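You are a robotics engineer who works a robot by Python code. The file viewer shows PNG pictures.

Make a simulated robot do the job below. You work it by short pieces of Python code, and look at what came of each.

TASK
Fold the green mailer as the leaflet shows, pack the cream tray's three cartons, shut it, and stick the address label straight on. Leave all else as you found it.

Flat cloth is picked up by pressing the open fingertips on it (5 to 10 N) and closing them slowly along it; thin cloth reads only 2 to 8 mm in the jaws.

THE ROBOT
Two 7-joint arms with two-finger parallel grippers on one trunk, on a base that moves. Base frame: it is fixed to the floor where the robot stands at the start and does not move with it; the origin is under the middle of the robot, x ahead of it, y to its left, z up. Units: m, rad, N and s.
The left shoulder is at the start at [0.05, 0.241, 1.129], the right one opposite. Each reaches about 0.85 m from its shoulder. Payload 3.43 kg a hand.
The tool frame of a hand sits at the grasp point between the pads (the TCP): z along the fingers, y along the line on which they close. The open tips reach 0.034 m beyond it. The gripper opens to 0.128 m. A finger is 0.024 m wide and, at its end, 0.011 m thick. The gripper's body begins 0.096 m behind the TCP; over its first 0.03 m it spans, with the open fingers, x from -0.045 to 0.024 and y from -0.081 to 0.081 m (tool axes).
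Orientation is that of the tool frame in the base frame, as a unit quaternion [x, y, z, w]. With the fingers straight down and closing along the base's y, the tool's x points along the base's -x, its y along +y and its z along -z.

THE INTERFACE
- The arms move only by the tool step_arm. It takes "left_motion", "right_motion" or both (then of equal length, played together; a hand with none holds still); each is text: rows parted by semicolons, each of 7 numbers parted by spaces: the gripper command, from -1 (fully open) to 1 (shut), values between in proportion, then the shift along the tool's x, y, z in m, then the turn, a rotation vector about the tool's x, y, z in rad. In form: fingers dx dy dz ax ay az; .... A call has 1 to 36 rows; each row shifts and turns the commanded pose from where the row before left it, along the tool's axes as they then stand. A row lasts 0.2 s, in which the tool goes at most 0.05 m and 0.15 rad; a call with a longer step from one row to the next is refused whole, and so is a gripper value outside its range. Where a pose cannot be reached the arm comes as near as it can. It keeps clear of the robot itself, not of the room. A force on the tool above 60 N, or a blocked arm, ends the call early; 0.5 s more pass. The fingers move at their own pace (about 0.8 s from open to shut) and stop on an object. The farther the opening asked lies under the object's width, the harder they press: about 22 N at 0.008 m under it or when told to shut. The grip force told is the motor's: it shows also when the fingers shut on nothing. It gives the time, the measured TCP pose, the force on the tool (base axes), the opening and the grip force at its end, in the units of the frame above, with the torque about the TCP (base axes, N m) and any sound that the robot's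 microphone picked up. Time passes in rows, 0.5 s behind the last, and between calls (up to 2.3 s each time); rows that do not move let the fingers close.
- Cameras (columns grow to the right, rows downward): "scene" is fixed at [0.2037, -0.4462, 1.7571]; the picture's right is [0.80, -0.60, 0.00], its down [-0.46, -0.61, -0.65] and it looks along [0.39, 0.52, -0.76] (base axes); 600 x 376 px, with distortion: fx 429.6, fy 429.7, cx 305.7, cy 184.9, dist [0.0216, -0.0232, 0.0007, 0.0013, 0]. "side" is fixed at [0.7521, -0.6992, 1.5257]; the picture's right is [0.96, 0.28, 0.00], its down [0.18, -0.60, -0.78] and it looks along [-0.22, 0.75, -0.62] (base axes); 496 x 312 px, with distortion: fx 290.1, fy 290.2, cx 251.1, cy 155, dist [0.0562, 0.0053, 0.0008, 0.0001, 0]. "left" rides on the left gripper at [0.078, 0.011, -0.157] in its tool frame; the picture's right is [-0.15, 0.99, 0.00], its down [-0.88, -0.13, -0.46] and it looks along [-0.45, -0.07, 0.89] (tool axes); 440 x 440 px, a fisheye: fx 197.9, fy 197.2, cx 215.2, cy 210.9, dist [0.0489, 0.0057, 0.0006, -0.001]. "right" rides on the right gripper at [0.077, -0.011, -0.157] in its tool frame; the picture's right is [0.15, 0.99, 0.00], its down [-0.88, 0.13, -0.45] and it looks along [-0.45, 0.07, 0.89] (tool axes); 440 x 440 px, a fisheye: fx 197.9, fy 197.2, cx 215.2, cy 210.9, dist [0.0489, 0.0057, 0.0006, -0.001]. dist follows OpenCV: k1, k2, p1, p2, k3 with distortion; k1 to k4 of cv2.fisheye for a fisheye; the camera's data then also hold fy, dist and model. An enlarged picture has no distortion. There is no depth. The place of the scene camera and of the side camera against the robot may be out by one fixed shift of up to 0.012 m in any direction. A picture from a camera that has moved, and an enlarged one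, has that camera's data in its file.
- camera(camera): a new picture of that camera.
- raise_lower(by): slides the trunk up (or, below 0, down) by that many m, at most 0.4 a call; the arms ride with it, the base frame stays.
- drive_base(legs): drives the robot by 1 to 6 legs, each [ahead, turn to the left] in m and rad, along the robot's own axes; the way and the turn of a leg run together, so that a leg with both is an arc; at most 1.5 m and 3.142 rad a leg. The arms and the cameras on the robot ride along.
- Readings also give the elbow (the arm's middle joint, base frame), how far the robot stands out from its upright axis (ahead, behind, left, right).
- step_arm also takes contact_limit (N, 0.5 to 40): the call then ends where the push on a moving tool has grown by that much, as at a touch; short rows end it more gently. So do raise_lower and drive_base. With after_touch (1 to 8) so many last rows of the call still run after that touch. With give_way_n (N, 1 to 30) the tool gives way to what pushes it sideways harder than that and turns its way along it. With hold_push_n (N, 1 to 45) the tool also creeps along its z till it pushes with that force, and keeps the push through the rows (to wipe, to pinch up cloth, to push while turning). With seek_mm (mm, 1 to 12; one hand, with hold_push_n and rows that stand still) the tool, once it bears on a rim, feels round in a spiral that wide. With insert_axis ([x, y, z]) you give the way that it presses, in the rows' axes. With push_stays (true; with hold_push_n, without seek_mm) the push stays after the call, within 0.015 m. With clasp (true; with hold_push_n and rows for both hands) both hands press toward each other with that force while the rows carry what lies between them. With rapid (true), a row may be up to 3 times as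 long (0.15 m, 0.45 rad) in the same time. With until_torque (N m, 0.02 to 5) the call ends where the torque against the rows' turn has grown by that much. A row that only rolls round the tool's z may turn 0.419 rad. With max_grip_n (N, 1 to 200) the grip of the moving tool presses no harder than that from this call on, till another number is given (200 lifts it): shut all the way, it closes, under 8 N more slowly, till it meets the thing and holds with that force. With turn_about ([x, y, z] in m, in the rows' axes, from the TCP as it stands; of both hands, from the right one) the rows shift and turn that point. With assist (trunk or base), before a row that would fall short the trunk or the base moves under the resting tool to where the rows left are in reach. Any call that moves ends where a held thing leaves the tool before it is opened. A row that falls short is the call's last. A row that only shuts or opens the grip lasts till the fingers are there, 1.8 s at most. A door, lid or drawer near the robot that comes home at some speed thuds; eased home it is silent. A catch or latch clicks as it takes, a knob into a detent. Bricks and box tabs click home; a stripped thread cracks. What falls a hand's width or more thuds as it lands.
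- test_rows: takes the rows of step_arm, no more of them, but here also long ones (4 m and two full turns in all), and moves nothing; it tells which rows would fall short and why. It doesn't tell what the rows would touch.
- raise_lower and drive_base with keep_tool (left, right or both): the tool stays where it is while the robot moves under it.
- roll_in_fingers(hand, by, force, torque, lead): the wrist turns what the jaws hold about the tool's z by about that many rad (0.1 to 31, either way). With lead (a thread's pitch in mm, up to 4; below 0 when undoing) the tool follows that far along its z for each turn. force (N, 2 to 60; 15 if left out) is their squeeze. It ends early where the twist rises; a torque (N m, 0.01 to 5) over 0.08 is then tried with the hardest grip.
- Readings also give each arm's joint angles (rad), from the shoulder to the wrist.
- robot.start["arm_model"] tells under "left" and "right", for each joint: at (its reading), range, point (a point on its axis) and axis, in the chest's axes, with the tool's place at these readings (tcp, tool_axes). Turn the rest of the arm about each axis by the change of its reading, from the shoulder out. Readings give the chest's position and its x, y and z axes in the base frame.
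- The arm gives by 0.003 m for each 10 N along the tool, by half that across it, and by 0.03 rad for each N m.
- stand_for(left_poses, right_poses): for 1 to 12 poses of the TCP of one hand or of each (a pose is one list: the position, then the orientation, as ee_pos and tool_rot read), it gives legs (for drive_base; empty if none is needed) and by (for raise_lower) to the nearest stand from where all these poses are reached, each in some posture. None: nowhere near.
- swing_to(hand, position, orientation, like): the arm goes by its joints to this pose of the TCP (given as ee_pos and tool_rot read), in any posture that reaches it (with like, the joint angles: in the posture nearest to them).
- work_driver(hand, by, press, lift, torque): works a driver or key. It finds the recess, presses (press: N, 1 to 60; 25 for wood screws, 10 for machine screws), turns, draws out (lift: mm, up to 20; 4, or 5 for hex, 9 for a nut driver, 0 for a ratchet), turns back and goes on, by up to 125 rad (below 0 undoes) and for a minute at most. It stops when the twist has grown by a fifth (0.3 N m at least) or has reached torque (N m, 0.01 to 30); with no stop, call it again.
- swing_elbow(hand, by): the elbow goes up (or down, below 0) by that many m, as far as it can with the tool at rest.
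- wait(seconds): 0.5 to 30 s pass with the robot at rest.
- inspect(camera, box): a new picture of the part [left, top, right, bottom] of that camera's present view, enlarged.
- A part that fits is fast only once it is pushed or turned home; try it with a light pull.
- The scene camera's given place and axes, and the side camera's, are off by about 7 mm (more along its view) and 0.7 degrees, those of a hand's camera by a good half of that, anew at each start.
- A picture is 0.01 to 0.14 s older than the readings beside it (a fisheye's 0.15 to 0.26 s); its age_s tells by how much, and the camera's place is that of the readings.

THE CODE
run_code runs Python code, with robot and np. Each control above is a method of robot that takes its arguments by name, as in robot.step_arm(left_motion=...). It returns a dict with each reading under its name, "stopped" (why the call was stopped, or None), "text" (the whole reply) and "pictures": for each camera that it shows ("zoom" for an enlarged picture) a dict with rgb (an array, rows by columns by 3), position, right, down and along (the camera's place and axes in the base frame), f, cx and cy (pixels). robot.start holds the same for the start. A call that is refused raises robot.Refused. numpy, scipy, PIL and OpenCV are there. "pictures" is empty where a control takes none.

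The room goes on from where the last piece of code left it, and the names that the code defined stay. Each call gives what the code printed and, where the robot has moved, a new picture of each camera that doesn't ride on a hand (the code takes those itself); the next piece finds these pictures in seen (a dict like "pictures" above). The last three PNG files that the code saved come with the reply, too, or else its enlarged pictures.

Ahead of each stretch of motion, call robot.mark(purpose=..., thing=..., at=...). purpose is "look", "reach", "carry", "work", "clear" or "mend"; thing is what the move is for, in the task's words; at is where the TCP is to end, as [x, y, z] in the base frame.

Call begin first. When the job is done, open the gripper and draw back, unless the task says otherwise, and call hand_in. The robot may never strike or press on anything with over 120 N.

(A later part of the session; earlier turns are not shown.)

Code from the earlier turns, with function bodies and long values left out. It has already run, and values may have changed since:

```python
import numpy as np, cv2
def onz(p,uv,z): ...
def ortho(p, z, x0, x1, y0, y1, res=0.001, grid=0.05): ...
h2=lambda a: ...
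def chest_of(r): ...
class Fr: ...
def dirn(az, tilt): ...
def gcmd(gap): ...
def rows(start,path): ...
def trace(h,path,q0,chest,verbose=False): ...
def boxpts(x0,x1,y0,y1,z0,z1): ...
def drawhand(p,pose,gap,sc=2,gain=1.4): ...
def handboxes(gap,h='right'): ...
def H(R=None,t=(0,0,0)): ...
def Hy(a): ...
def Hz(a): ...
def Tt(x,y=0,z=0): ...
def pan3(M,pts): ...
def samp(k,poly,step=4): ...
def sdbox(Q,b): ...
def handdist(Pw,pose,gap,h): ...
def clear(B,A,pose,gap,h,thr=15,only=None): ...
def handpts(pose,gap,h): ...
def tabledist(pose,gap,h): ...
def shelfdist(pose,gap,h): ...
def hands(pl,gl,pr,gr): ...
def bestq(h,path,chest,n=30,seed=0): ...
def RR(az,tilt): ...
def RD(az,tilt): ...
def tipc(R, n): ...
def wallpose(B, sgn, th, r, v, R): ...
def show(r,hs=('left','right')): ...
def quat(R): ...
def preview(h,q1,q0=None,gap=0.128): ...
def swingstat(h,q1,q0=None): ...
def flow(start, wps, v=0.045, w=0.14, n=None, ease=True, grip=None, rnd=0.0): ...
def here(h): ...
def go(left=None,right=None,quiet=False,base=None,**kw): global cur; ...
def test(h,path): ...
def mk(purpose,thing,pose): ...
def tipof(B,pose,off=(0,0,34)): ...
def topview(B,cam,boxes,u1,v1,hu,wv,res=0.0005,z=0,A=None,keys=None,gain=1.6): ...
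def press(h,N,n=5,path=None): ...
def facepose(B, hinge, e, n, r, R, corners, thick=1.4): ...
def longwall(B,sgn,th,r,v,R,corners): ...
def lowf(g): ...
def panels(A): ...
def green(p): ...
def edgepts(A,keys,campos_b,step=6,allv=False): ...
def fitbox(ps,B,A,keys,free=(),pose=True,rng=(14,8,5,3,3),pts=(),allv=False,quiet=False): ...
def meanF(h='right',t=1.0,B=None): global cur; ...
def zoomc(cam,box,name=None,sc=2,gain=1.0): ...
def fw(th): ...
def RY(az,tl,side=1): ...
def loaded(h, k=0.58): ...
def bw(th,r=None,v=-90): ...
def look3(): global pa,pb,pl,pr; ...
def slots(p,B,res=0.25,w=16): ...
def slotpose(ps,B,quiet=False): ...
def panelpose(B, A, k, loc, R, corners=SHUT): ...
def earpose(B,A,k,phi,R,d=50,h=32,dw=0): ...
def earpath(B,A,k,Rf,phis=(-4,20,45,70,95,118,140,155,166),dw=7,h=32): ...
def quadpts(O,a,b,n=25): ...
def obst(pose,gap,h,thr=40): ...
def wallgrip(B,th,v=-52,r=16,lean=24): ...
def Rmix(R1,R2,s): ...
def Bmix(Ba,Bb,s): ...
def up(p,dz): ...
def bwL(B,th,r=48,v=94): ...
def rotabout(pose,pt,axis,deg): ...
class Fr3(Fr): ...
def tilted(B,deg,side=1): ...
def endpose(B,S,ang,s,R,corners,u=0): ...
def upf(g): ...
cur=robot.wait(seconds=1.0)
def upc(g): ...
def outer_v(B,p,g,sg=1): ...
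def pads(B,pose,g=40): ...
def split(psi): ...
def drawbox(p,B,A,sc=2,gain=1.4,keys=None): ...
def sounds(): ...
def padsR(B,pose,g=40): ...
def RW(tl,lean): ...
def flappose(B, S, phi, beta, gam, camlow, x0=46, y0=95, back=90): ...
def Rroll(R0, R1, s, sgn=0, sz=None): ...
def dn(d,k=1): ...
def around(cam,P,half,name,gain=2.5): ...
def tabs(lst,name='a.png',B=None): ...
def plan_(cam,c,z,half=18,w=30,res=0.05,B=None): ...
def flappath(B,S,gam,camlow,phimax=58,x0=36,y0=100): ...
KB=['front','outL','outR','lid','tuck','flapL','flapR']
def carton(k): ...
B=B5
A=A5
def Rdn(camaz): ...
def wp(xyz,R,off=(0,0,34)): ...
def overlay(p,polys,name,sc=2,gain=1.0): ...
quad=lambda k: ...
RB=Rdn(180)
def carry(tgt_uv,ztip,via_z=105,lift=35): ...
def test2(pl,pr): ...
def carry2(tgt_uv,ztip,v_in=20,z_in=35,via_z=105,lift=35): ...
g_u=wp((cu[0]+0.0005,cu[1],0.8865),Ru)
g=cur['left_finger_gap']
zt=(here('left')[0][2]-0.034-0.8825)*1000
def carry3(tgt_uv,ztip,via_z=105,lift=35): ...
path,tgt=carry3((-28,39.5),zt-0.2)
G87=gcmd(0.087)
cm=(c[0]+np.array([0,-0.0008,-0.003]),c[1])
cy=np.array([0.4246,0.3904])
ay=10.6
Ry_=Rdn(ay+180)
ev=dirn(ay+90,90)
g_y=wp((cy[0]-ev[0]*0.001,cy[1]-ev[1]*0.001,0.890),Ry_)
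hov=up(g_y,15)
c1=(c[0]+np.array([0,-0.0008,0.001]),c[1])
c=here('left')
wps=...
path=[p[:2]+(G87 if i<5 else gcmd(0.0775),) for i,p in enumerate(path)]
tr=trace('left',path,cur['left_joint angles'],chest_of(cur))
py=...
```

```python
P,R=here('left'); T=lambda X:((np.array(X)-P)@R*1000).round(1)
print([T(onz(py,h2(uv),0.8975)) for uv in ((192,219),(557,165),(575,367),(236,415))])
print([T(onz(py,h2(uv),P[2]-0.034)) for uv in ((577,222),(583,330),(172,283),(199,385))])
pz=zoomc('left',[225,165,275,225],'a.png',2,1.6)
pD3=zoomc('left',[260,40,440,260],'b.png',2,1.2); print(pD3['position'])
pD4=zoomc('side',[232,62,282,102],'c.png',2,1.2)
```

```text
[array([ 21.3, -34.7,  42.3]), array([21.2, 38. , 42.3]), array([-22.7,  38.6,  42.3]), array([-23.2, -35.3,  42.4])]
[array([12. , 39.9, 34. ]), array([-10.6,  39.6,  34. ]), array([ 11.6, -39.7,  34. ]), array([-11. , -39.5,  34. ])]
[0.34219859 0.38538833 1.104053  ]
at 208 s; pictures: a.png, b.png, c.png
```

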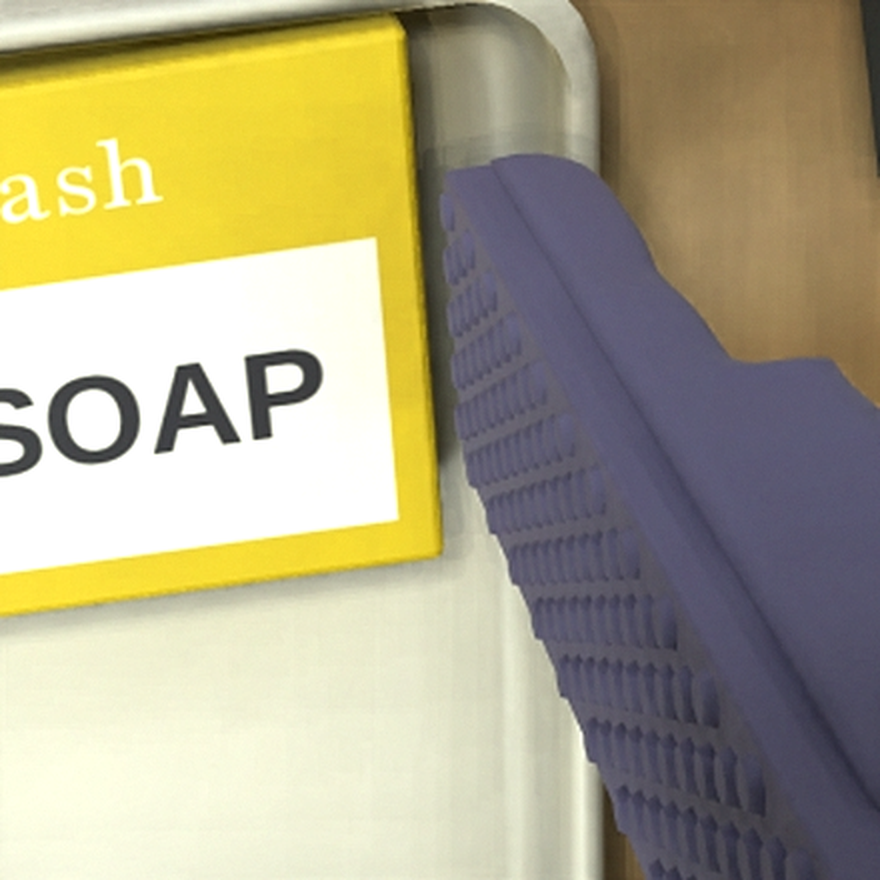

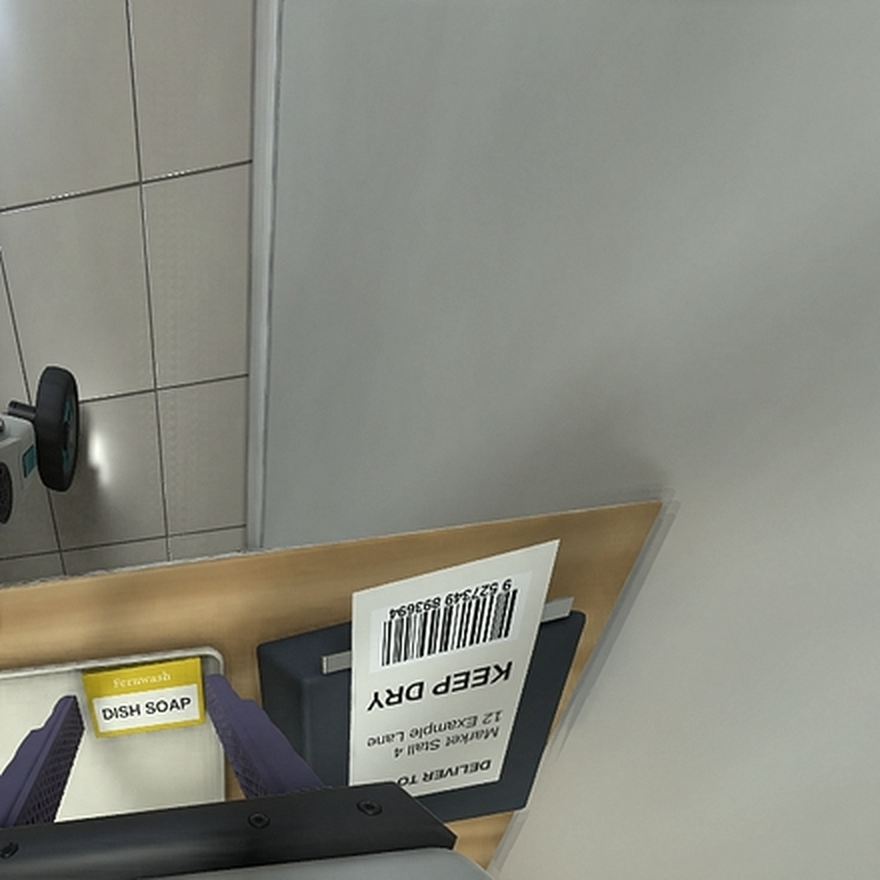

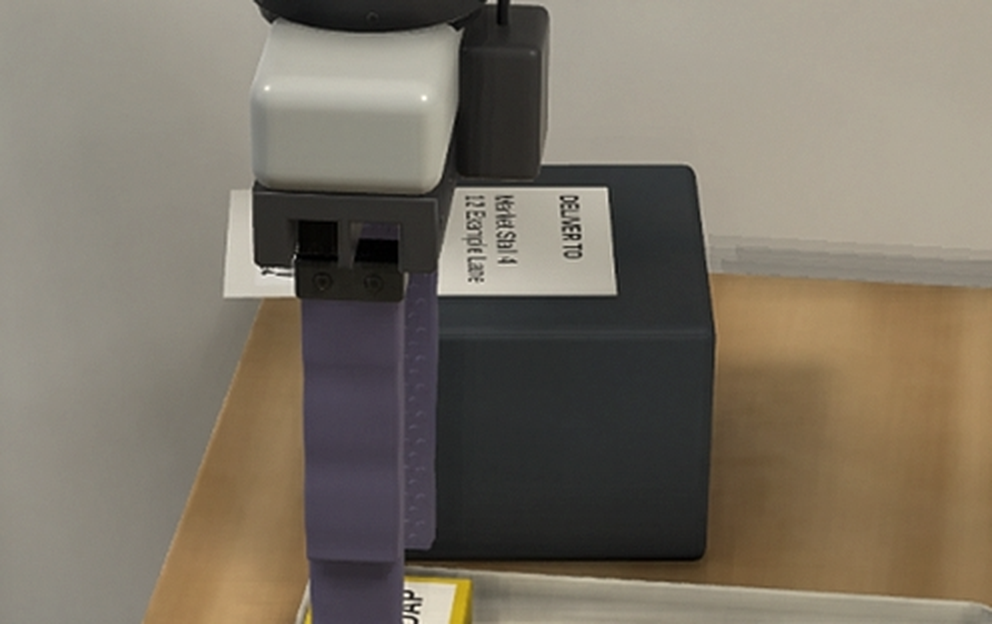

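```python
P,R=here('left'); t=(P+R@np.array([-0.002,0.0005,0]),R)
path=[up(t,-d)+(None,) for d in (4.5,9,13,16)]
mk('reach','yellow carton',path[-1]); go(left=path,contact_limit=3)
zt=(here('left')[0][2]-0.034-0.8825)*1000; print(zt)
if zt<11.3:
    go(left=[here('left')+(gcmd(0.055),)],max_grip_n=12)
pz=zoomc('left',[170,160,290,260],'a.png',2,1.4)
```

```text
t 209.3 stopped: stopped in row 4 (left hand): the force on the tool changed by as much as was asked; the commanded pose now lies on the row's line, as far along as the tool got
left [0.4247, 0.3894, 0.9276] [-0.093, 0.996, 0.001, 0.002] F [-0.7, 0.2, 0.9] T [0.05, -0.01, 0.05] gap 0.0776 0.1 q [1.66, 1.91, -1.51, 2.29, 1.64, -1.7, 0.74]
left joints allow a turn about the tool's z of: [3.665, -2.269] | stopped in row 4 (left hand): the force on the tool changed by as much as was asked; the commanded pose now lies on the row's line, as far along as the tool got | chest [0.1008, -0.0086, 1.1309]
left err mm [ 0.2 -0.6  3.8] deg [ 0.12 -0.1   0.  ]
11.099999999999998
t 210.3 stopped: None
left [0.4251, 0.3891, 0.9277] [-0.093, 0.996, 0.001, 0.002] F [-0.8, -0.9, -0.9] T [0.02, 0.0, -0.02] gap 0.0745 10.4 q [1.66, 1.91, -1.51, 2.29, 1.64, -1.7, 0.74]
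left joints allow a turn about the tool's z of: [3.665, -2.269] | chest [0.1009, -0.0084, 1.1309]
left err mm [ 0.4 -0.3  0.1] deg [0. 0. 0.]
at 210 s; pictures: scene, side, a.png
```

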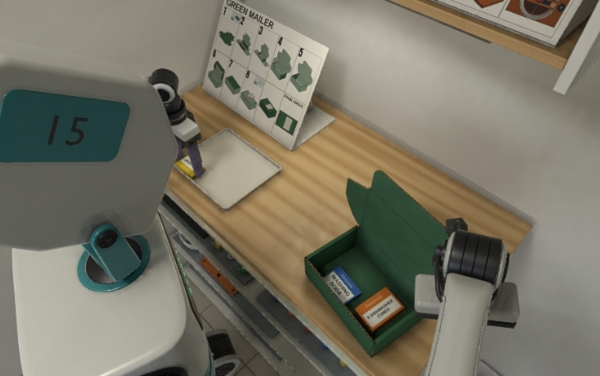

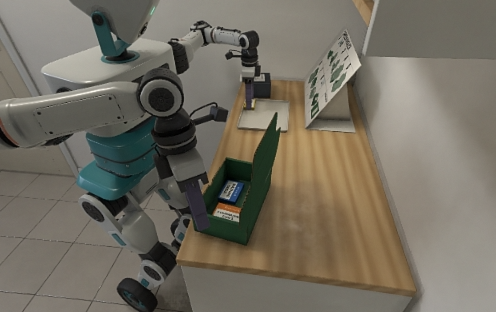

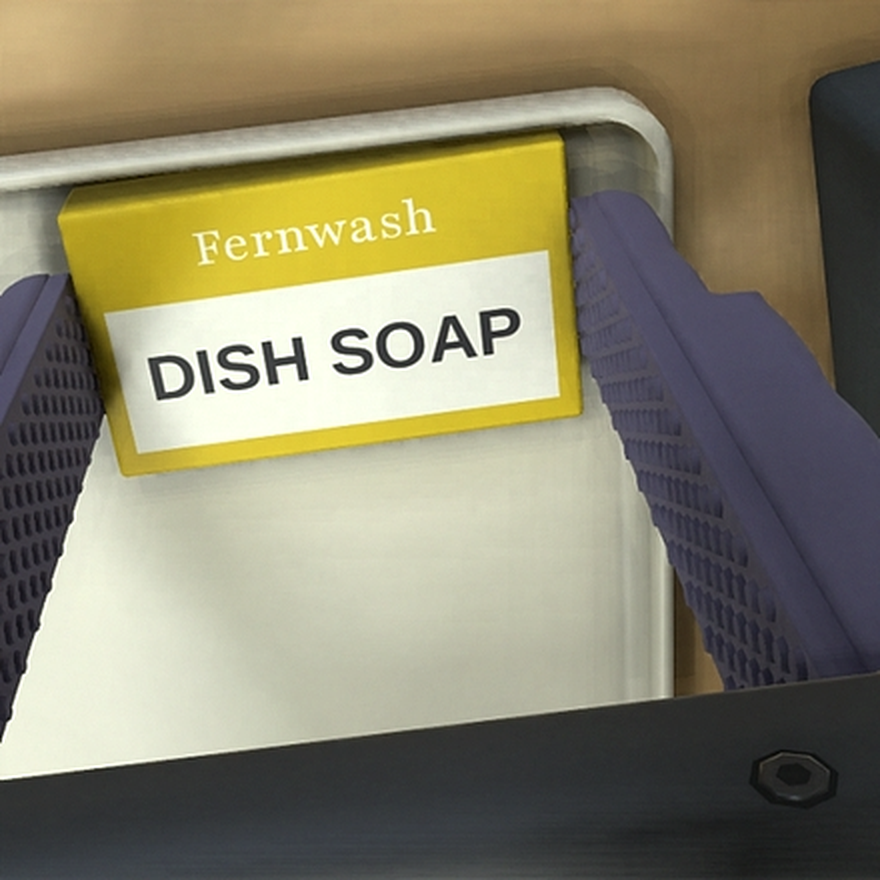

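```python
g=cur['left_finger_gap']; c=here('left'); RB4=RD(0,4); tgt=B.pose((27.5,39.5,12.6),RB4); Rt=tgt[1]
wps=[up(c,32),wp(B.w((-90,400,70)),Rroll(c[1],Rt,0.35)),wp(B.w((-10,200,112)),Rt),B.pose((17,56,110),RB4),up(tgt,68),up(tgt,14)]
path=[up(c,2)+(None,),up(c,8)+(None,)]+flow(up(c,8),wps,v=0.036,w=0.14,rnd=0.014,ease=False)+[up(tgt,4)+(None,),tgt+(None,),tgt+(None,)]
for p in path: print(tipof(B,p),clear(B,A,p,g,'left',thr=15))
if test('left',path):
    mk('carry','yellow carton',tgt); go(left=path); sounds(); print(tipof(B,here('left')))
    pl=zoomc('left',[110,100,330,300]); drawbox(pl,B,A,keys=['floor','inL','front']).save('a.png')
```

```text
[-141.5  562.6   13. ] {}
[-141.5  562.6   19. ] {}
[-138.3  552.4   44.2] {}
[-128.2  520.6   50. ] {}
[-118.   488.3   55.3] {}
[-107.7  456.    60.7] {}
[-97.5 423.7  66.1] {}
[-86.6 391.6  71.8] {}
[-74.1 360.3  78.3] {}
[-61.6 329.   84.9] {}
[-49.1 297.7  91.5] {}
[-36.5 266.4  98.1] {}
[-24.  235.  104.6] {}
[-11.9 203.6 110.8] {}
[ -4.4 170.3 111.6] {}
[  1.9 136.6 111.1] {}
[  8.2 102.9 110.7] {}
[ 14.5  69.3 110.1] {}
[23.2 46.3 92.7] {}
[27.5 39.5 60.9] {}
[27.5 39.5 26.6] {'stripL': (np.float64(12.1), 'fing+'), 'inL': (np.float64(12.0), 'fing+')}
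[27.5 39.5 16.6] {'lid': (np.float64(14.7), 'motor'), 'stripL': (np.float64(12.1), 'fing+'), 'inL': (np.float64(12.0), 'fing+')}
[27.5 39.5 12.6] {'floor': (np.float64(12.2), 'tip+'), 'lid': (np.float64(14.5), 'motor'), 'stripL': (np.float64(12.1), 'fing+'), 'inL': (np.float64(12.0), 'fing+')}
[27.5 39.5 12.6] {'floor': (np.float64(12.2), 'tip+'), 'lid': (np.float64(14.5), 'motor'), 'stripL': (np.float64(12.1), 'fing+'), 'inL': (np.float64(12.0), 'fing+')}
left 24 rows: every row is in reach
t 215.1 stopped: None
left [0.5755, -0.1385, 0.9305] [0.012, 0.999, -0.004, 0.033] F [-0.7, -0.1, -0.9] T [0.02, 0.01, 0.03] gap 0.0745 10.4 q [1.65, 0.03, -1.56, 1.28, 1.58, -1.59, 1.4]
left joints allow a turn about the tool's z of: [4.363, -1.571] | chest [0.1024, -0.0086, 1.1315]
left err mm [-0.4  0.2  1.3] deg [-0.41  0.22  0.35]
SOUND: [] {}
[27.  39.5 13.9]
at 215 s; pictures: scene, side, a.png
```

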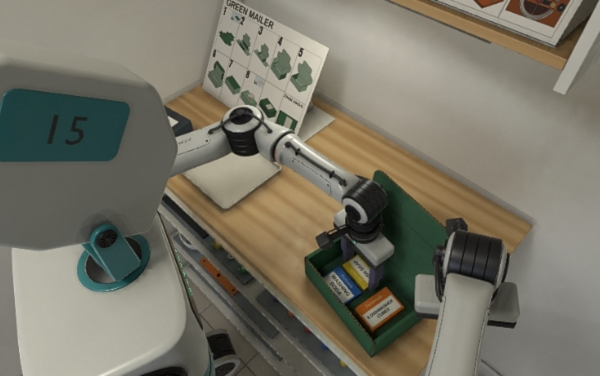

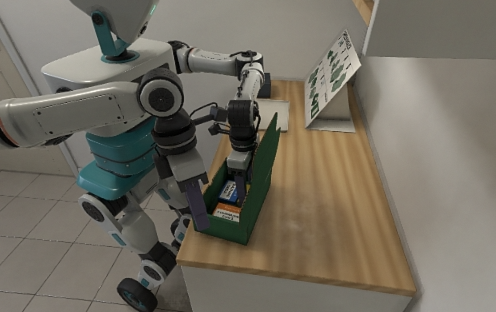

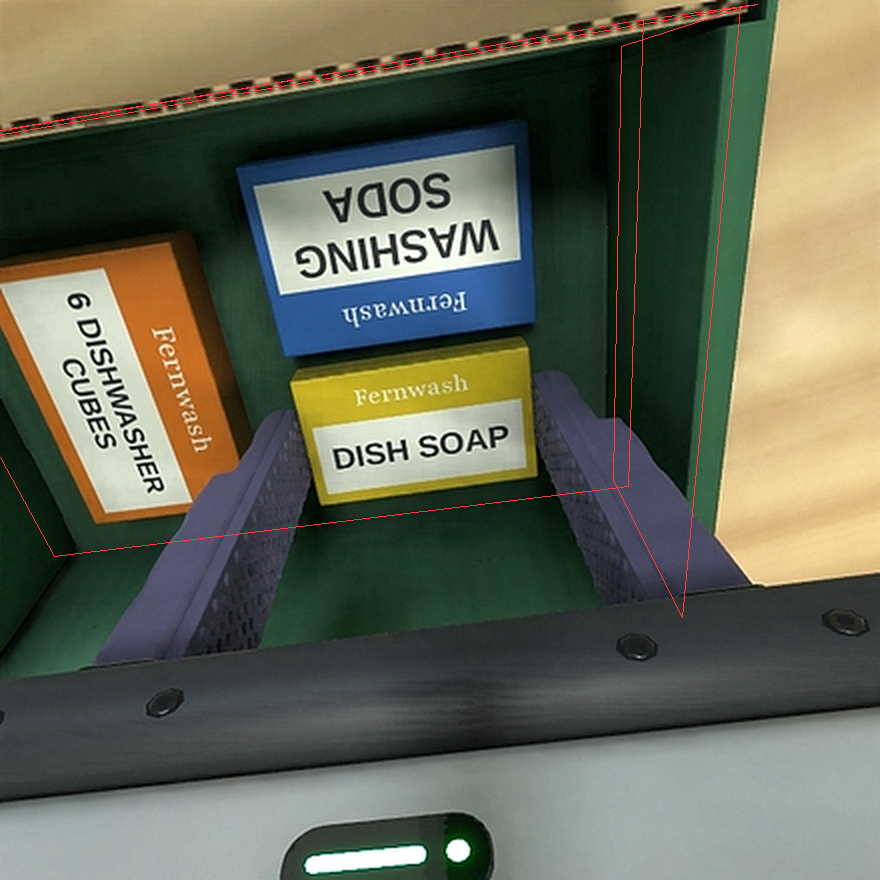

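```python
c=here('left'); G82=gcmd(0.083); c1=up(c,-1.6)
mk('carry','yellow carton',c1)
go(left=[c1+(None,),c1+(G82,)],quiet=True); print(tipof(B,here('left')),cur['left_force'],cur['left_finger_gap'])
ps_=zoomc('scene',[290,160,480,370]); pd_=zoomc('side',[170,100,320,260]); pr=zoomc('right',[40,60,340,330])
B6,A6=fitbox([ps_,pd_,pr],B,A,KB,free=['back','lid'],rng=(5,3,3))
GAM,X0,Y0=-8,42,90
def fp(S,phi,beta,back=None,dy=0):
    p=flappose(B,S,phi,beta,GAM,1 if S=='L' else 0,X0,Y0,back=back or A['back']); return (p[0]-p[1][:,2]*dy/1000,p[1])
gl,gr=fp('L',A['lid'],0),fp('R',A['lid'],0); G30=gcmd(0.03)
c=here('left'); Rg=gl[1]
wl=[up(c,30),B.pose((14,52,112),RB4),wp(B.w((22,118,190)),Rroll(c[1],Rg,0.55)),fp('L',A['lid'],0,dy=62),fp('L',A['lid'],0,dy=42),gl]
cr=here('right'); wr=[wp(B.w((40,-175,212)),Rroll(cr[1],gr[1],0.6)),fp('R',A['lid'],0,dy=58),fp('R',A['lid'],0,dy=42),gr]
pl_=flow(c,wl,v=0.032,w=0.13,rnd=0.01); pr_=flow(cr,wr,v=0.03,w=0.13,rnd=0.008)
pl_=[p[:2]+(G82 if i<2 else G30,) for i,p in enumerate(pl_)]
n=len(pl_); pr_=[cr+(G30,)]*(n-len(pr_))+[p[:2]+(G30,) for p in pr_]
for i,(p,q) in enumerate(zip(pl_,pr_)): print(tipof(B,p),clear(B,A,p,0.083 if i<4 else 0.03,'left',thr=14),tipof(B,q),clear(B,A,q,0.03,'right',thr=14),hands(p,0.03,q,0.03)[0],shelfdist(p,0.03,'left'))
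test2(pl_,pr_)
```

```text
[28.6 38.7 13.1] [-0.9, -0.4, -0.7] 0.0834
fit d(u,v,deg) [-1.64  0.89 -0.17] {'back': 86.5, 'lid': 0.4} n 275 med 0.79
[28.6 38.7 28.5] {'earBL': (np.float64(12.0), 'fing+'), 'lid': (np.float64(13.4), 'motor'), 'stripL': (np.float64(8.3), 'fing+'), 'inL': (np.float64(8.3), 'fing+')} [  11.  -200.2  168.2] {} 92.8 210.4
[25.3 41.7 58.7] {'stripL': (np.float64(11.5), 'tip+'), 'inL': (np.float64(11.5), 'tip+')} [  11.  -200.2  168.2] {} 93.2 193.6
[19.  47.4 88.3] {} [  11.  -200.2  168.2] {} 98.5 183.0
[ 14.4  53.9 113.8] {} [  11.  -200.2  168.2] {} 97.2 174.8
[ 15.2  63.2 125.4] {} [  11.  -200.2  168.2] {} 98.3 162.1
[ 16.3  72.7 136.6] {} [  11.  -200.2  168.2] {} 102.1 150.8
[ 17.4  82.1 147.8] {} [  11.  -200.2  168.2] {} 108.2 141.4
[ 18.6  91.6 159. ] {} [  11.  -200.2  168.2] {} 115.3 134.0
[ 19.8 101.2 170.3] {} [  11.  -200.2  168.2] {} 121.1 128.8
[ 21.  110.8 181.5] {} [  14.5 -197.1  173.4] {} 121.9 125.4
[ 24.6 118.6 191.3] {} [  21.4 -190.9  183.9] {} 116.0 120.9
[ 34.8 121.7 197.1] {} [  28.3 -184.9  194.4] {} 106.2 110.2
[ 45.2 124.7 202.8] {'flapL': (np.float64(7.2), 'tip+')} [  35.3 -178.9  205. ] {} 97.7 100.8
[ 55.6 127.7 208.5] {'flapL': (np.float64(8.4), 'tip+')} [  45.  -170.2  212.8] {} 89.4 92.6
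[ 66.1 130.8 214.2] {'flapL': (np.float64(13.2), 'tip+')} [  59.9 -156.1  215.2] {} 80.1 85.5
[ 76.6 133.9 220. ] {} [  74.9 -142.1  217.7] {} 72.2 68.5
[ 81.1 137.6 207.1] {} [  81.  -138.1  203.2] {} 73.0 60.8
[ 80.  141.9 176.6] {'flapL': (np.float64(12.1), 'tip-')} [  79.9 -142.   175.3] {'flapR': (np.float64(13.8), 'tip-')} 80.0 61.2
[ 79.4 144.  161.4] {'tuck': (np.float64(6.2), 'motor'), 'flapL': (np.float64(12.1), 'tip-')} [  79.4 -144.   161.4] {'flapR': (np.float64(13.8), 'tip-')} 83.6 62.3
19 rows: every row is in reach
at 216 s; pictures: scene, side, 549_zoom.png, 550_zoom.png, 551_zoom.png
```

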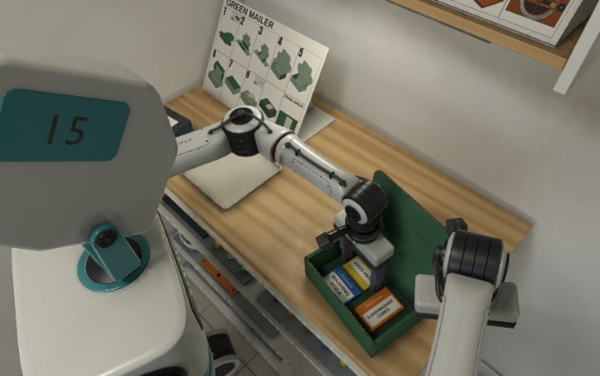

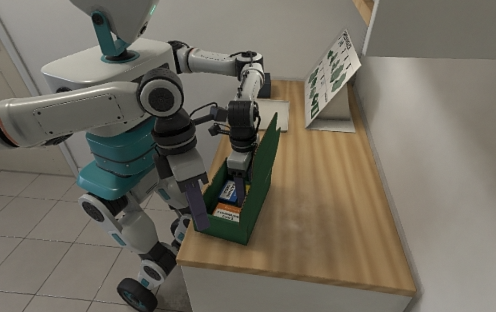

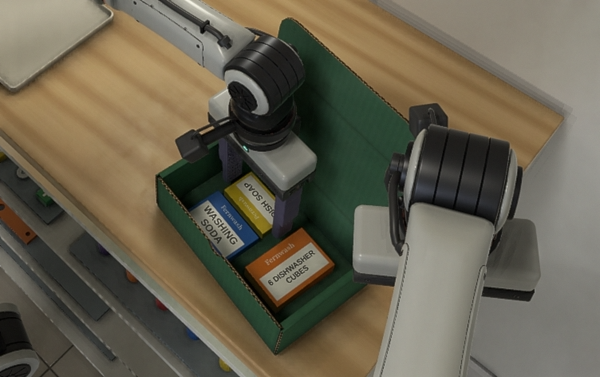

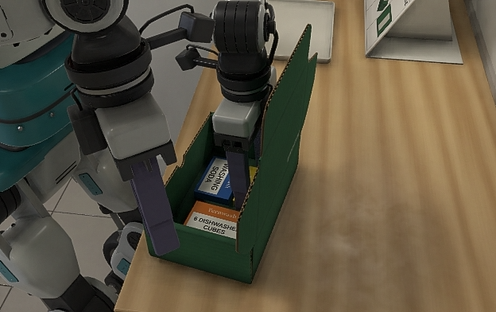

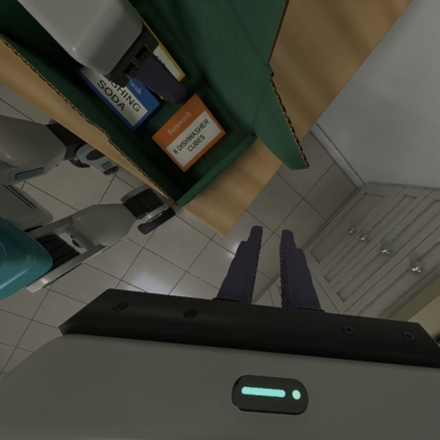

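```python
Y0=93
gl,gr=fp('L',A['lid'],0),fp('R',A['lid'],0)
wl=[up(c,30),B.pose((14,52,112),RB4),wp(B.w((20,118,204)),Rroll(c[1],Rg,0.55)),fp('L',A['lid'],0,dy=60),fp('L',A['lid'],0,dy=42),gl]
wr=[wp(B.w((40,-175,214)),Rroll(cr[1],gr[1],0.6)),fp('R',A['lid'],0,dy=56),fp('R',A['lid'],0,dy=42),gr]
pl_=flow(c,wl,v=0.032,w=0.13,rnd=0.01); pr_=flow(cr,wr,v=0.03,w=0.13,rnd=0.008)
pl_=[p[:2]+(G82 if i<2 else G30,) for i,p in enumerate(pl_)]
n=len(pl_); pr_=[cr+(G30,)]*(n-len(pr_))+[p[:2]+(G30,) for p in pr_]
print([(clear(B,A,p,0.083 if i<4 else 0.03,'left',thr=10),clear(B,A,q,0.03,'right',thr=10)) for i,(p,q) in enumerate(zip(pl_,pr_))])
mk('reach','side flaps of the lid',gl); go(left=pl_,right=pr_,max_grip_n=200)
pl=zoomc('left',[90,70,350,300]); pr=zoomc('right',[90,70,350,300]); ps_=zoomc('scene',[290,130,500,370]); pd_=zoomc('side',[170,60,350,260])
drawbox(pl,B,A).save('a.png'); drawbox(pr,B,A).save('b.png'); drawbox(pd_,B,A).save('c.png')
```

```text
[({'stripL': (np.float64(8.3), 'fing+'), 'inL': (np.float64(8.3), 'fing+')}, {}), ({}, {}), ({}, {}), ({}, {}), ({}, {}), ({}, {}), ({}, {}), ({}, {}), ({}, {}), ({}, {}), ({}, {}), ({}, {}), ({}, {}), ({}, {}), ({}, {}), ({}, {}), ({}, {}), ({}, {}), ({'tuck': (np.float64(9.0), 'motor')}, {})]
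t 221.0 stopped: None
left [0.635, -0.0397, 1.0801] [0.718, 0.692, 0.039, -0.063] F [-0.3, 0.8, 0.1] T [-0.03, 0.0, 0.01] gap 0.0299 0.0 q [2.0, 0.05, -1.74, 0.9, 1.94, -1.87, -0.6]
right [0.6231, -0.3189, 1.0825] [0.715, 0.696, -0.063, 0.034] F [-0.2, -0.2, -0.1] T [0.01, 0.02, -0.01] gap 0.0297 0.0 q [2.06, 0.35, -1.89, 0.98, -1.23, 1.81, -1.15]
left joints allow a turn about the tool's z of: [2.443, -3.84] | right joints allow a turn about the tool's z of: [4.189, -1.745] | chest [0.1025, -0.0109, 1.1297]
left err mm [ 0.5  1.  -0.6] deg [ 0.24 -0.07 -0.23]
right err mm [-3.   0.2  1.8] deg [0.1  0.08 0.04]
at 221 s; pictures: scene, side, a.png, b.png, c.png
```

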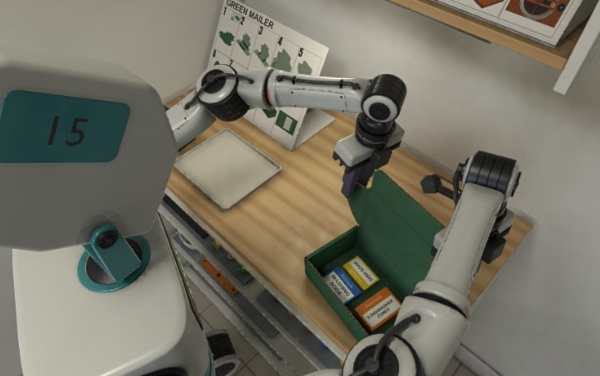

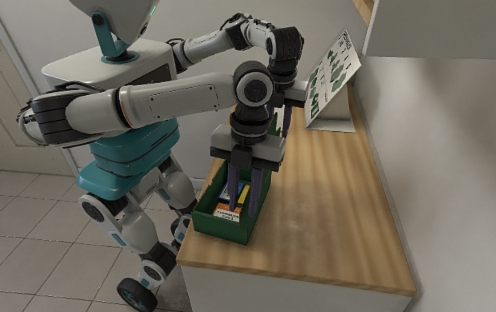

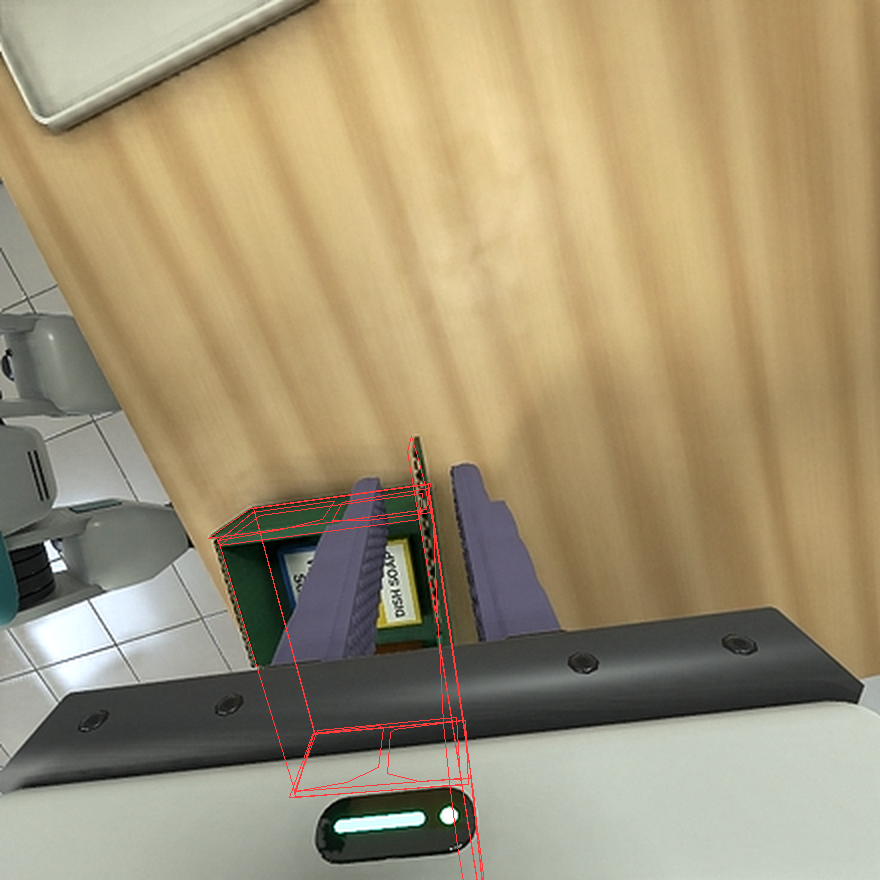

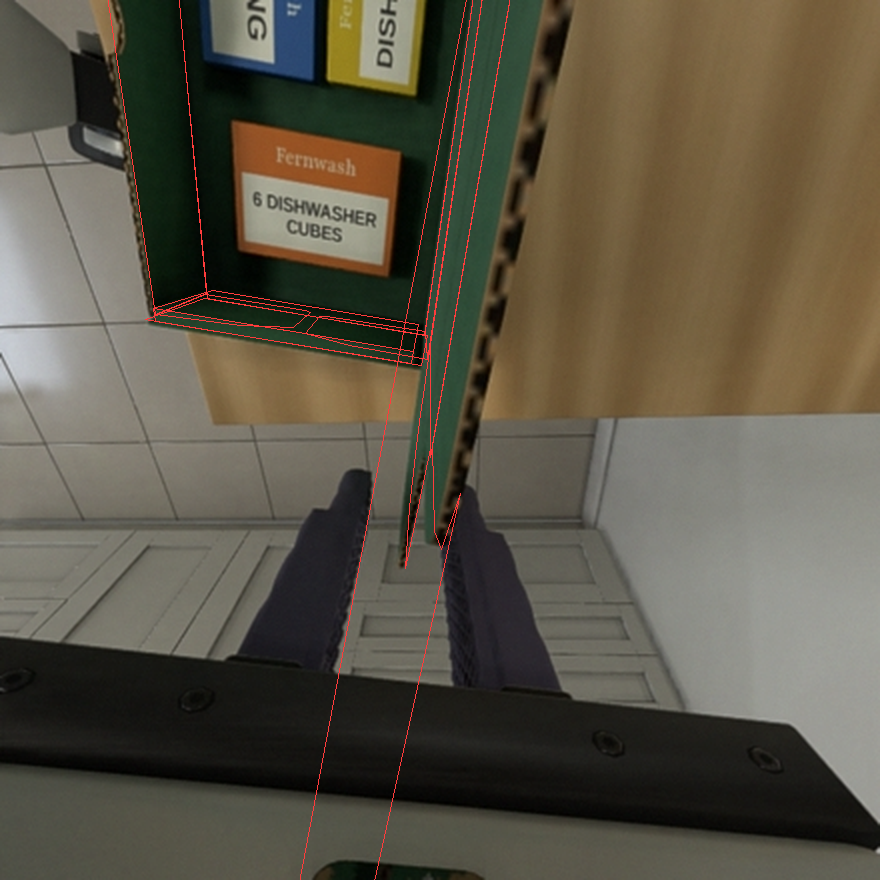

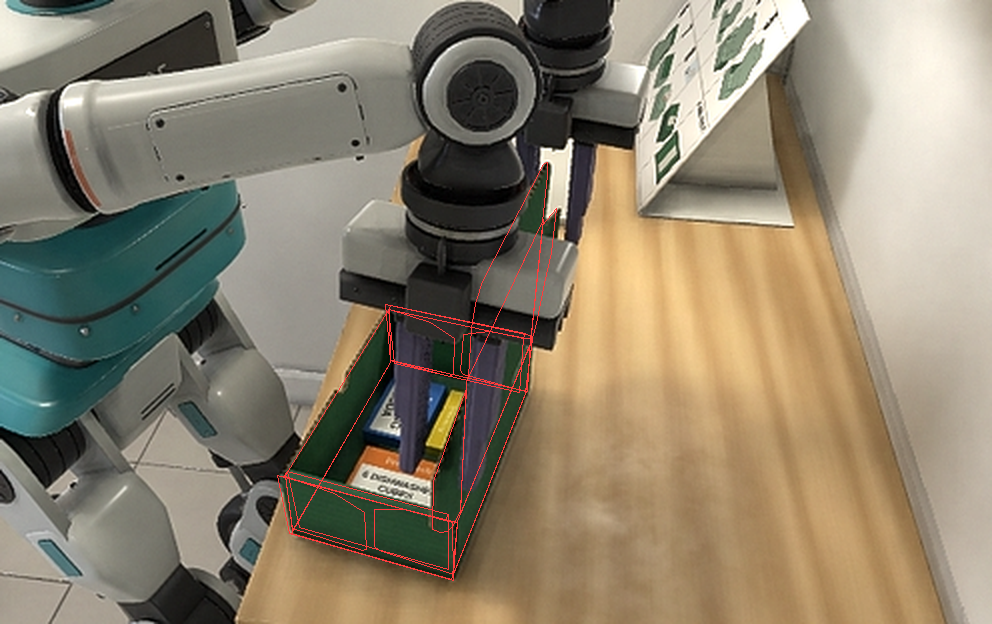

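```python
pl2=zoomc('left',[140,165,250,275]); pr2=zoomc('right',[125,120,265,260])
B7,A7=fitbox([pl2,pr2,ps_,pd_],B,{**A,'flapL':0,'flapR':0,'tuck':0},KB,free=['back','lid','front'],rng=(4,3,2))
drawbox(pl2,B7,A7).save('a.png'); drawbox(pr2,B7,A7).save('b.png')
for h,S in (('left','L'),('right','R')):
    p=flappose(B7,S,A7['lid'],0,GAM,S=='L',X0,Y0,back=A7['back']); print(h,tipof(B7,here(h)),tipof(B7,p))
```

```text
fit d(u,v,deg) [-0.97 -1.63 -0.31] {'back': 86.7, 'lid': 0.9, 'front': 91.6} n 232 med 0.54
left [ 80.2 147.2 163.8] [ 79.6 144.  164.4]
right [  78.2 -141.8  166.1] [  79.6 -144.   164.4]
at 221 s; pictures: a.png, b.png
```

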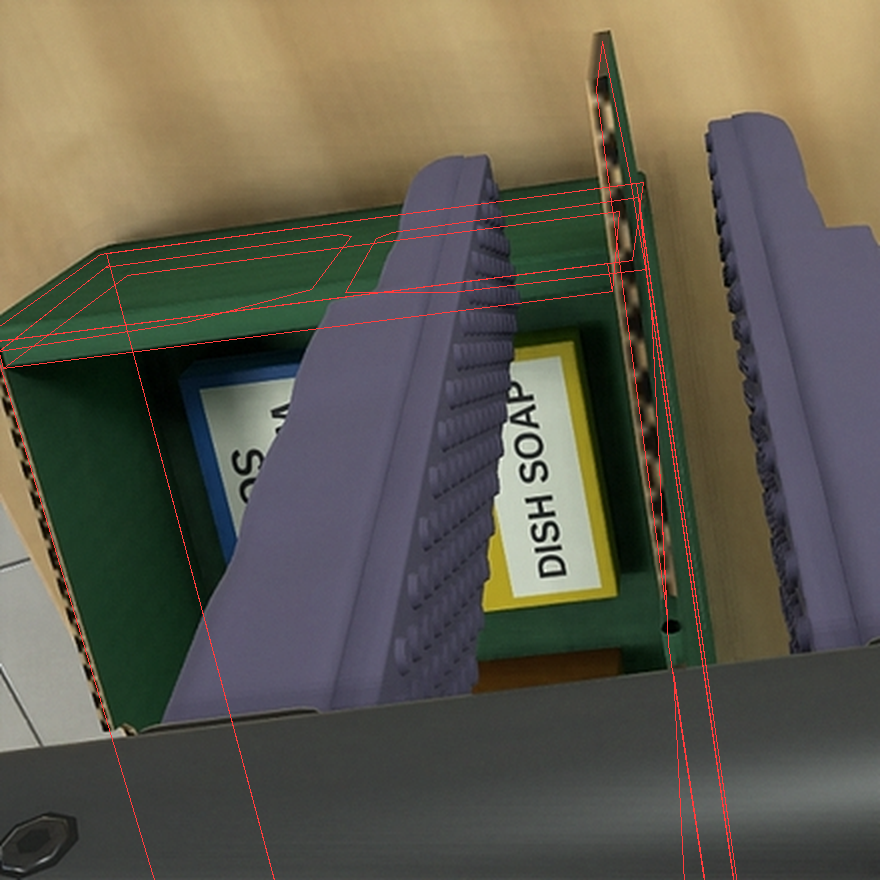

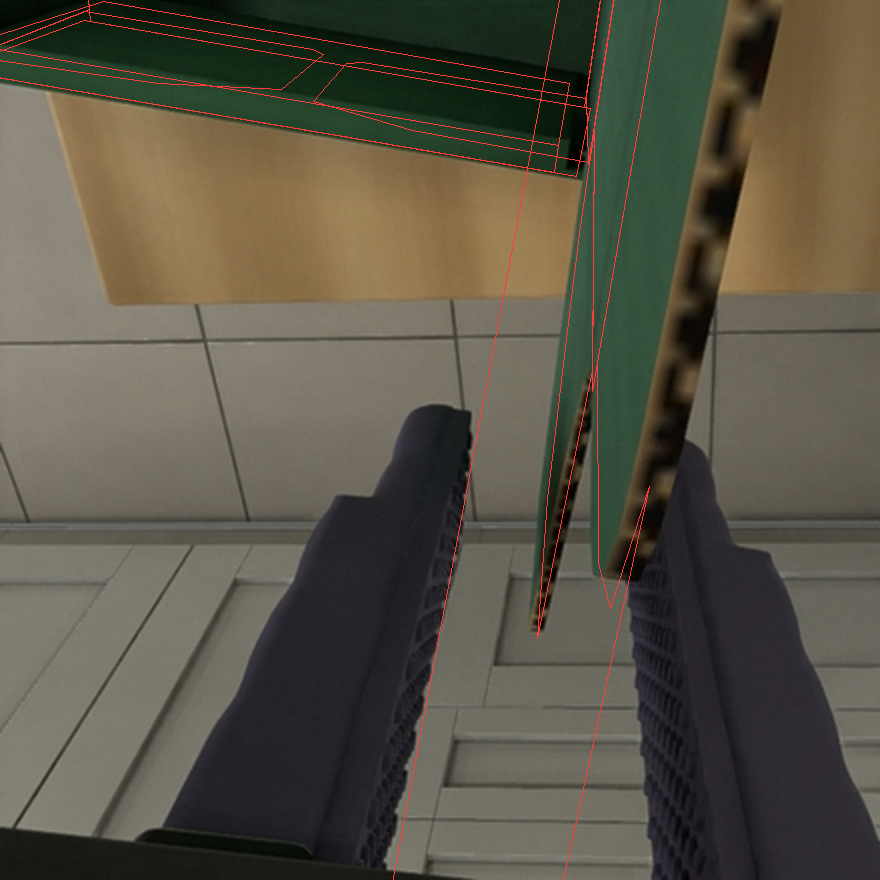

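```python
B=Fr(B7.w((0,0.8,0)),B7.a); A=dict(A7); L0=A['lid']
gl,gr=fp('L',L0,0),fp('R',L0,0)
mk('reach','side flaps of the lid',gl)
go(left=[gl+(gcmd(0.02),),gl+(1,)],right=[gr+(gcmd(0.02),),gr+(1,)])
bs=np.cumsum([0.5]+[1]*12+[0.5]); bs=bs/bs[-1]*94
pl_=[fp('L',L0,b)+(1,) for b in bs]; pr_=[fp('R',L0,b)+(1,) for b in bs]
for b,p,q in zip(bs,pl_,pr_):
    A2={**A,'flapL':b,'flapR':b}; print(round(b),clear(B,A2,p,0.003,'left',thr=12,only=['tuck','lid']),clear(B,A2,q,0.003,'right',thr=12,only=['tuck','lid']),hands(p,0.003,q,0.003),shelfdist(p,0.003,'left'),shelfdist(q,0.003,'right'))
ok=test2(pl_,pr_)
```

```text
t 221.8 stopped: None
left [0.6342, -0.0419, 1.08] [0.718, 0.692, 0.036, -0.062] F [0.3, 0.3, 0.3] T [-0.02, -0.02, 0.04] gap 0.0018 22.4 q [2.0, 0.05, -1.73, 0.89, 1.95, -1.87, -0.6]
right [0.6256, -0.3192, 1.082] [0.715, 0.695, -0.067, 0.035] F [0.2, 1.0, 0.7] T [0.01, -0.06, -0.03] gap 0.0023 22.1 q [2.06, 0.34, -1.9, 0.96, -1.23, 1.81, -1.16]
left joints allow a turn about the tool's z of: [2.443, -3.84] | right joints allow a turn about the tool's z of: [4.189, -1.745] | chest [0.1027, -0.0108, 1.1297]
left err mm [-0.3  0.1 -0.7] deg [-0.09 -0.15  0.1 ]
right err mm [1.1 1.2 1.3] deg [-0.31  0.07  0.26]
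4 {'tuck': (np.float64(8.9), 'motor')} {} (np.float64(80.3), 'cam') 63.0 98.2
11 {'tuck': (np.float64(8.8), 'motor')} {} (np.float64(75.4), 'cam') 68.0 94.5
18 {'tuck': (np.float64(8.5), 'motor')} {} (np.float64(73.2), 'cam') 65.9 91.8
25 {'tuck': (np.float64(8.2), 'motor')} {} (np.float64(73.3), 'cam') 61.6 90.0
33 {'tuck': (np.float64(8.0), 'motor')} {} (np.float64(75.5), 'cam') 58.1 89.2
40 {'tuck': (np.float64(8.0), 'motor')} {} (np.float64(75.3), 'wrist') 55.5 89.3
47 {'tuck': (np.float64(8.0), 'motor')} {} (np.float64(75.1), 'wrist') 53.8 90.5
54 {'tuck': (np.float64(8.0), 'motor')} {} (np.float64(76.9), 'wrist') 53.0 92.9
61 {'tuck': (np.float64(8.5), 'motor')} {} (np.float64(80.7), 'body') 53.1 96.9
69 {'tuck': (np.float64(9.1), 'motor')} {} (np.float64(75.5), 'body') 54.2 102.0
76 {'tuck': (np.float64(9.7), 'motor')} {} (np.float64(72.2), 'body') 56.2 105.8
83 {'tuck': (np.float64(10.3), 'motor')} {'tuck': (np.float64(11.3), 'body')} (np.float64(71.1), 'body') 59.1 103.8
90 {'tuck': (np.float64(10.8), 'motor')} {'tuck': (np.float64(10.9), 'body')} (np.float64(71.4), 'body') 62.8 99.1
94 {'tuck': (np.float64(11.0), 'motor')} {'tuck': (np.float64(11.0), 'body')} (np.float64(65.7), 'body') 65.0 97.1
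14 rows: every row is in reach
at 222 s; pictures: scene, side
```

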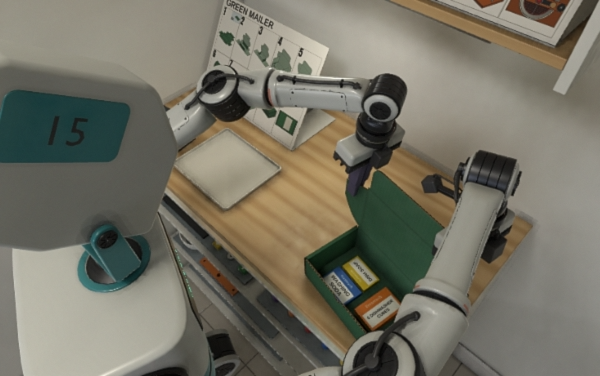

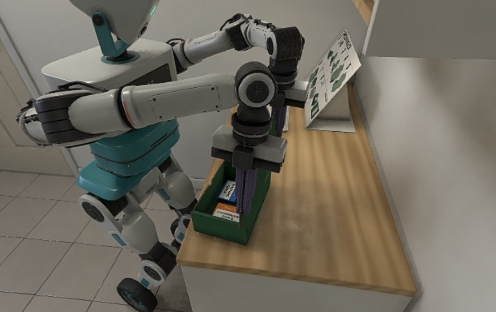

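```python
def hinge(k,A_,B_=None):
    B_=B_ or B; M=panels(A_)[k][0]; return B_.w(M[:3,3]),-(B_.R@M[:3,1])   # point, axis about which a positive turn folds further
cl_,cr=here('left'),here('right')
hl,hr=hinge('flapL',A),hinge('flapR',A)
pl_=[rotabout(cl_,*hl,b)+(1,) for b in bs]; pr_=[rotabout(cr,*hr,b)+(1,) for b in bs]
print(tipof(B,pl_[-1]),tipof(B,pr_[-1]))
assert abs(tipof(B,pl_[-1])[0]-38)<5 and abs(tipof(B,pr_[-1])[0]-38)<5
mk('work','side flaps of the lid',pl_[-1]); go(left=pl_,right=pr_); sounds()
A.update(flapL=93,flapR=93); print(tipof(B,here('left')),tipof(B,here('right')))
pl=zoomc('left',[110,90,330,300]); pr=zoomc('right',[110,90,330,300]); ps_=zoomc('scene',[290,130,500,370]); pd_=zoomc('side',[170,80,330,260])
drawbox(pl,B,A).save('a.png'); drawbox(ps_,B,A).save('b.png'); drawbox(pd_,B,A).save('c.png')
```

```text
[ 37.7  98.9 165.4] [  38.7 -100.1  167.4]
t 225.1 stopped: None
left [0.594, -0.0804, 1.0819] [-0.015, 0.996, 0.002, -0.092] F [0.1, -0.2, 0.1] T [-0.02, -0.15, -0.07] gap 0.0018 22.2 q [2.03, 0.03, -1.79, 0.89, 2.22, -1.8, 1.07]
right [0.5906, -0.2804, 1.0825] [0.994, -0.051, -0.095, -0.005] F [-1.1, 0.9, 2.9] T [-0.04, 0.15, 0.08] gap 0.0023 22.1 q [2.12, 0.33, -2.03, 0.98, -0.91, 1.82, 0.5]
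left joints allow a turn about the tool's z of: [4.189, -2.094] | right joints allow a turn about the tool's z of: [2.618, -3.491] | chest [0.1025, -0.0096, 1.13]
left err mm [-1.9  0.4  0.3] deg [ 0.05  0.24 -0.34]
right err mm [ 0.6 -0.1 -1.1] deg [ 0.13  0.18 -0.07]
SOUND: [] {}
[ 35.7  99.3 165.8] [  39.2 -100.1  166.4]
at 225 s; pictures: scene, side, a.png, b.png, c.png
```

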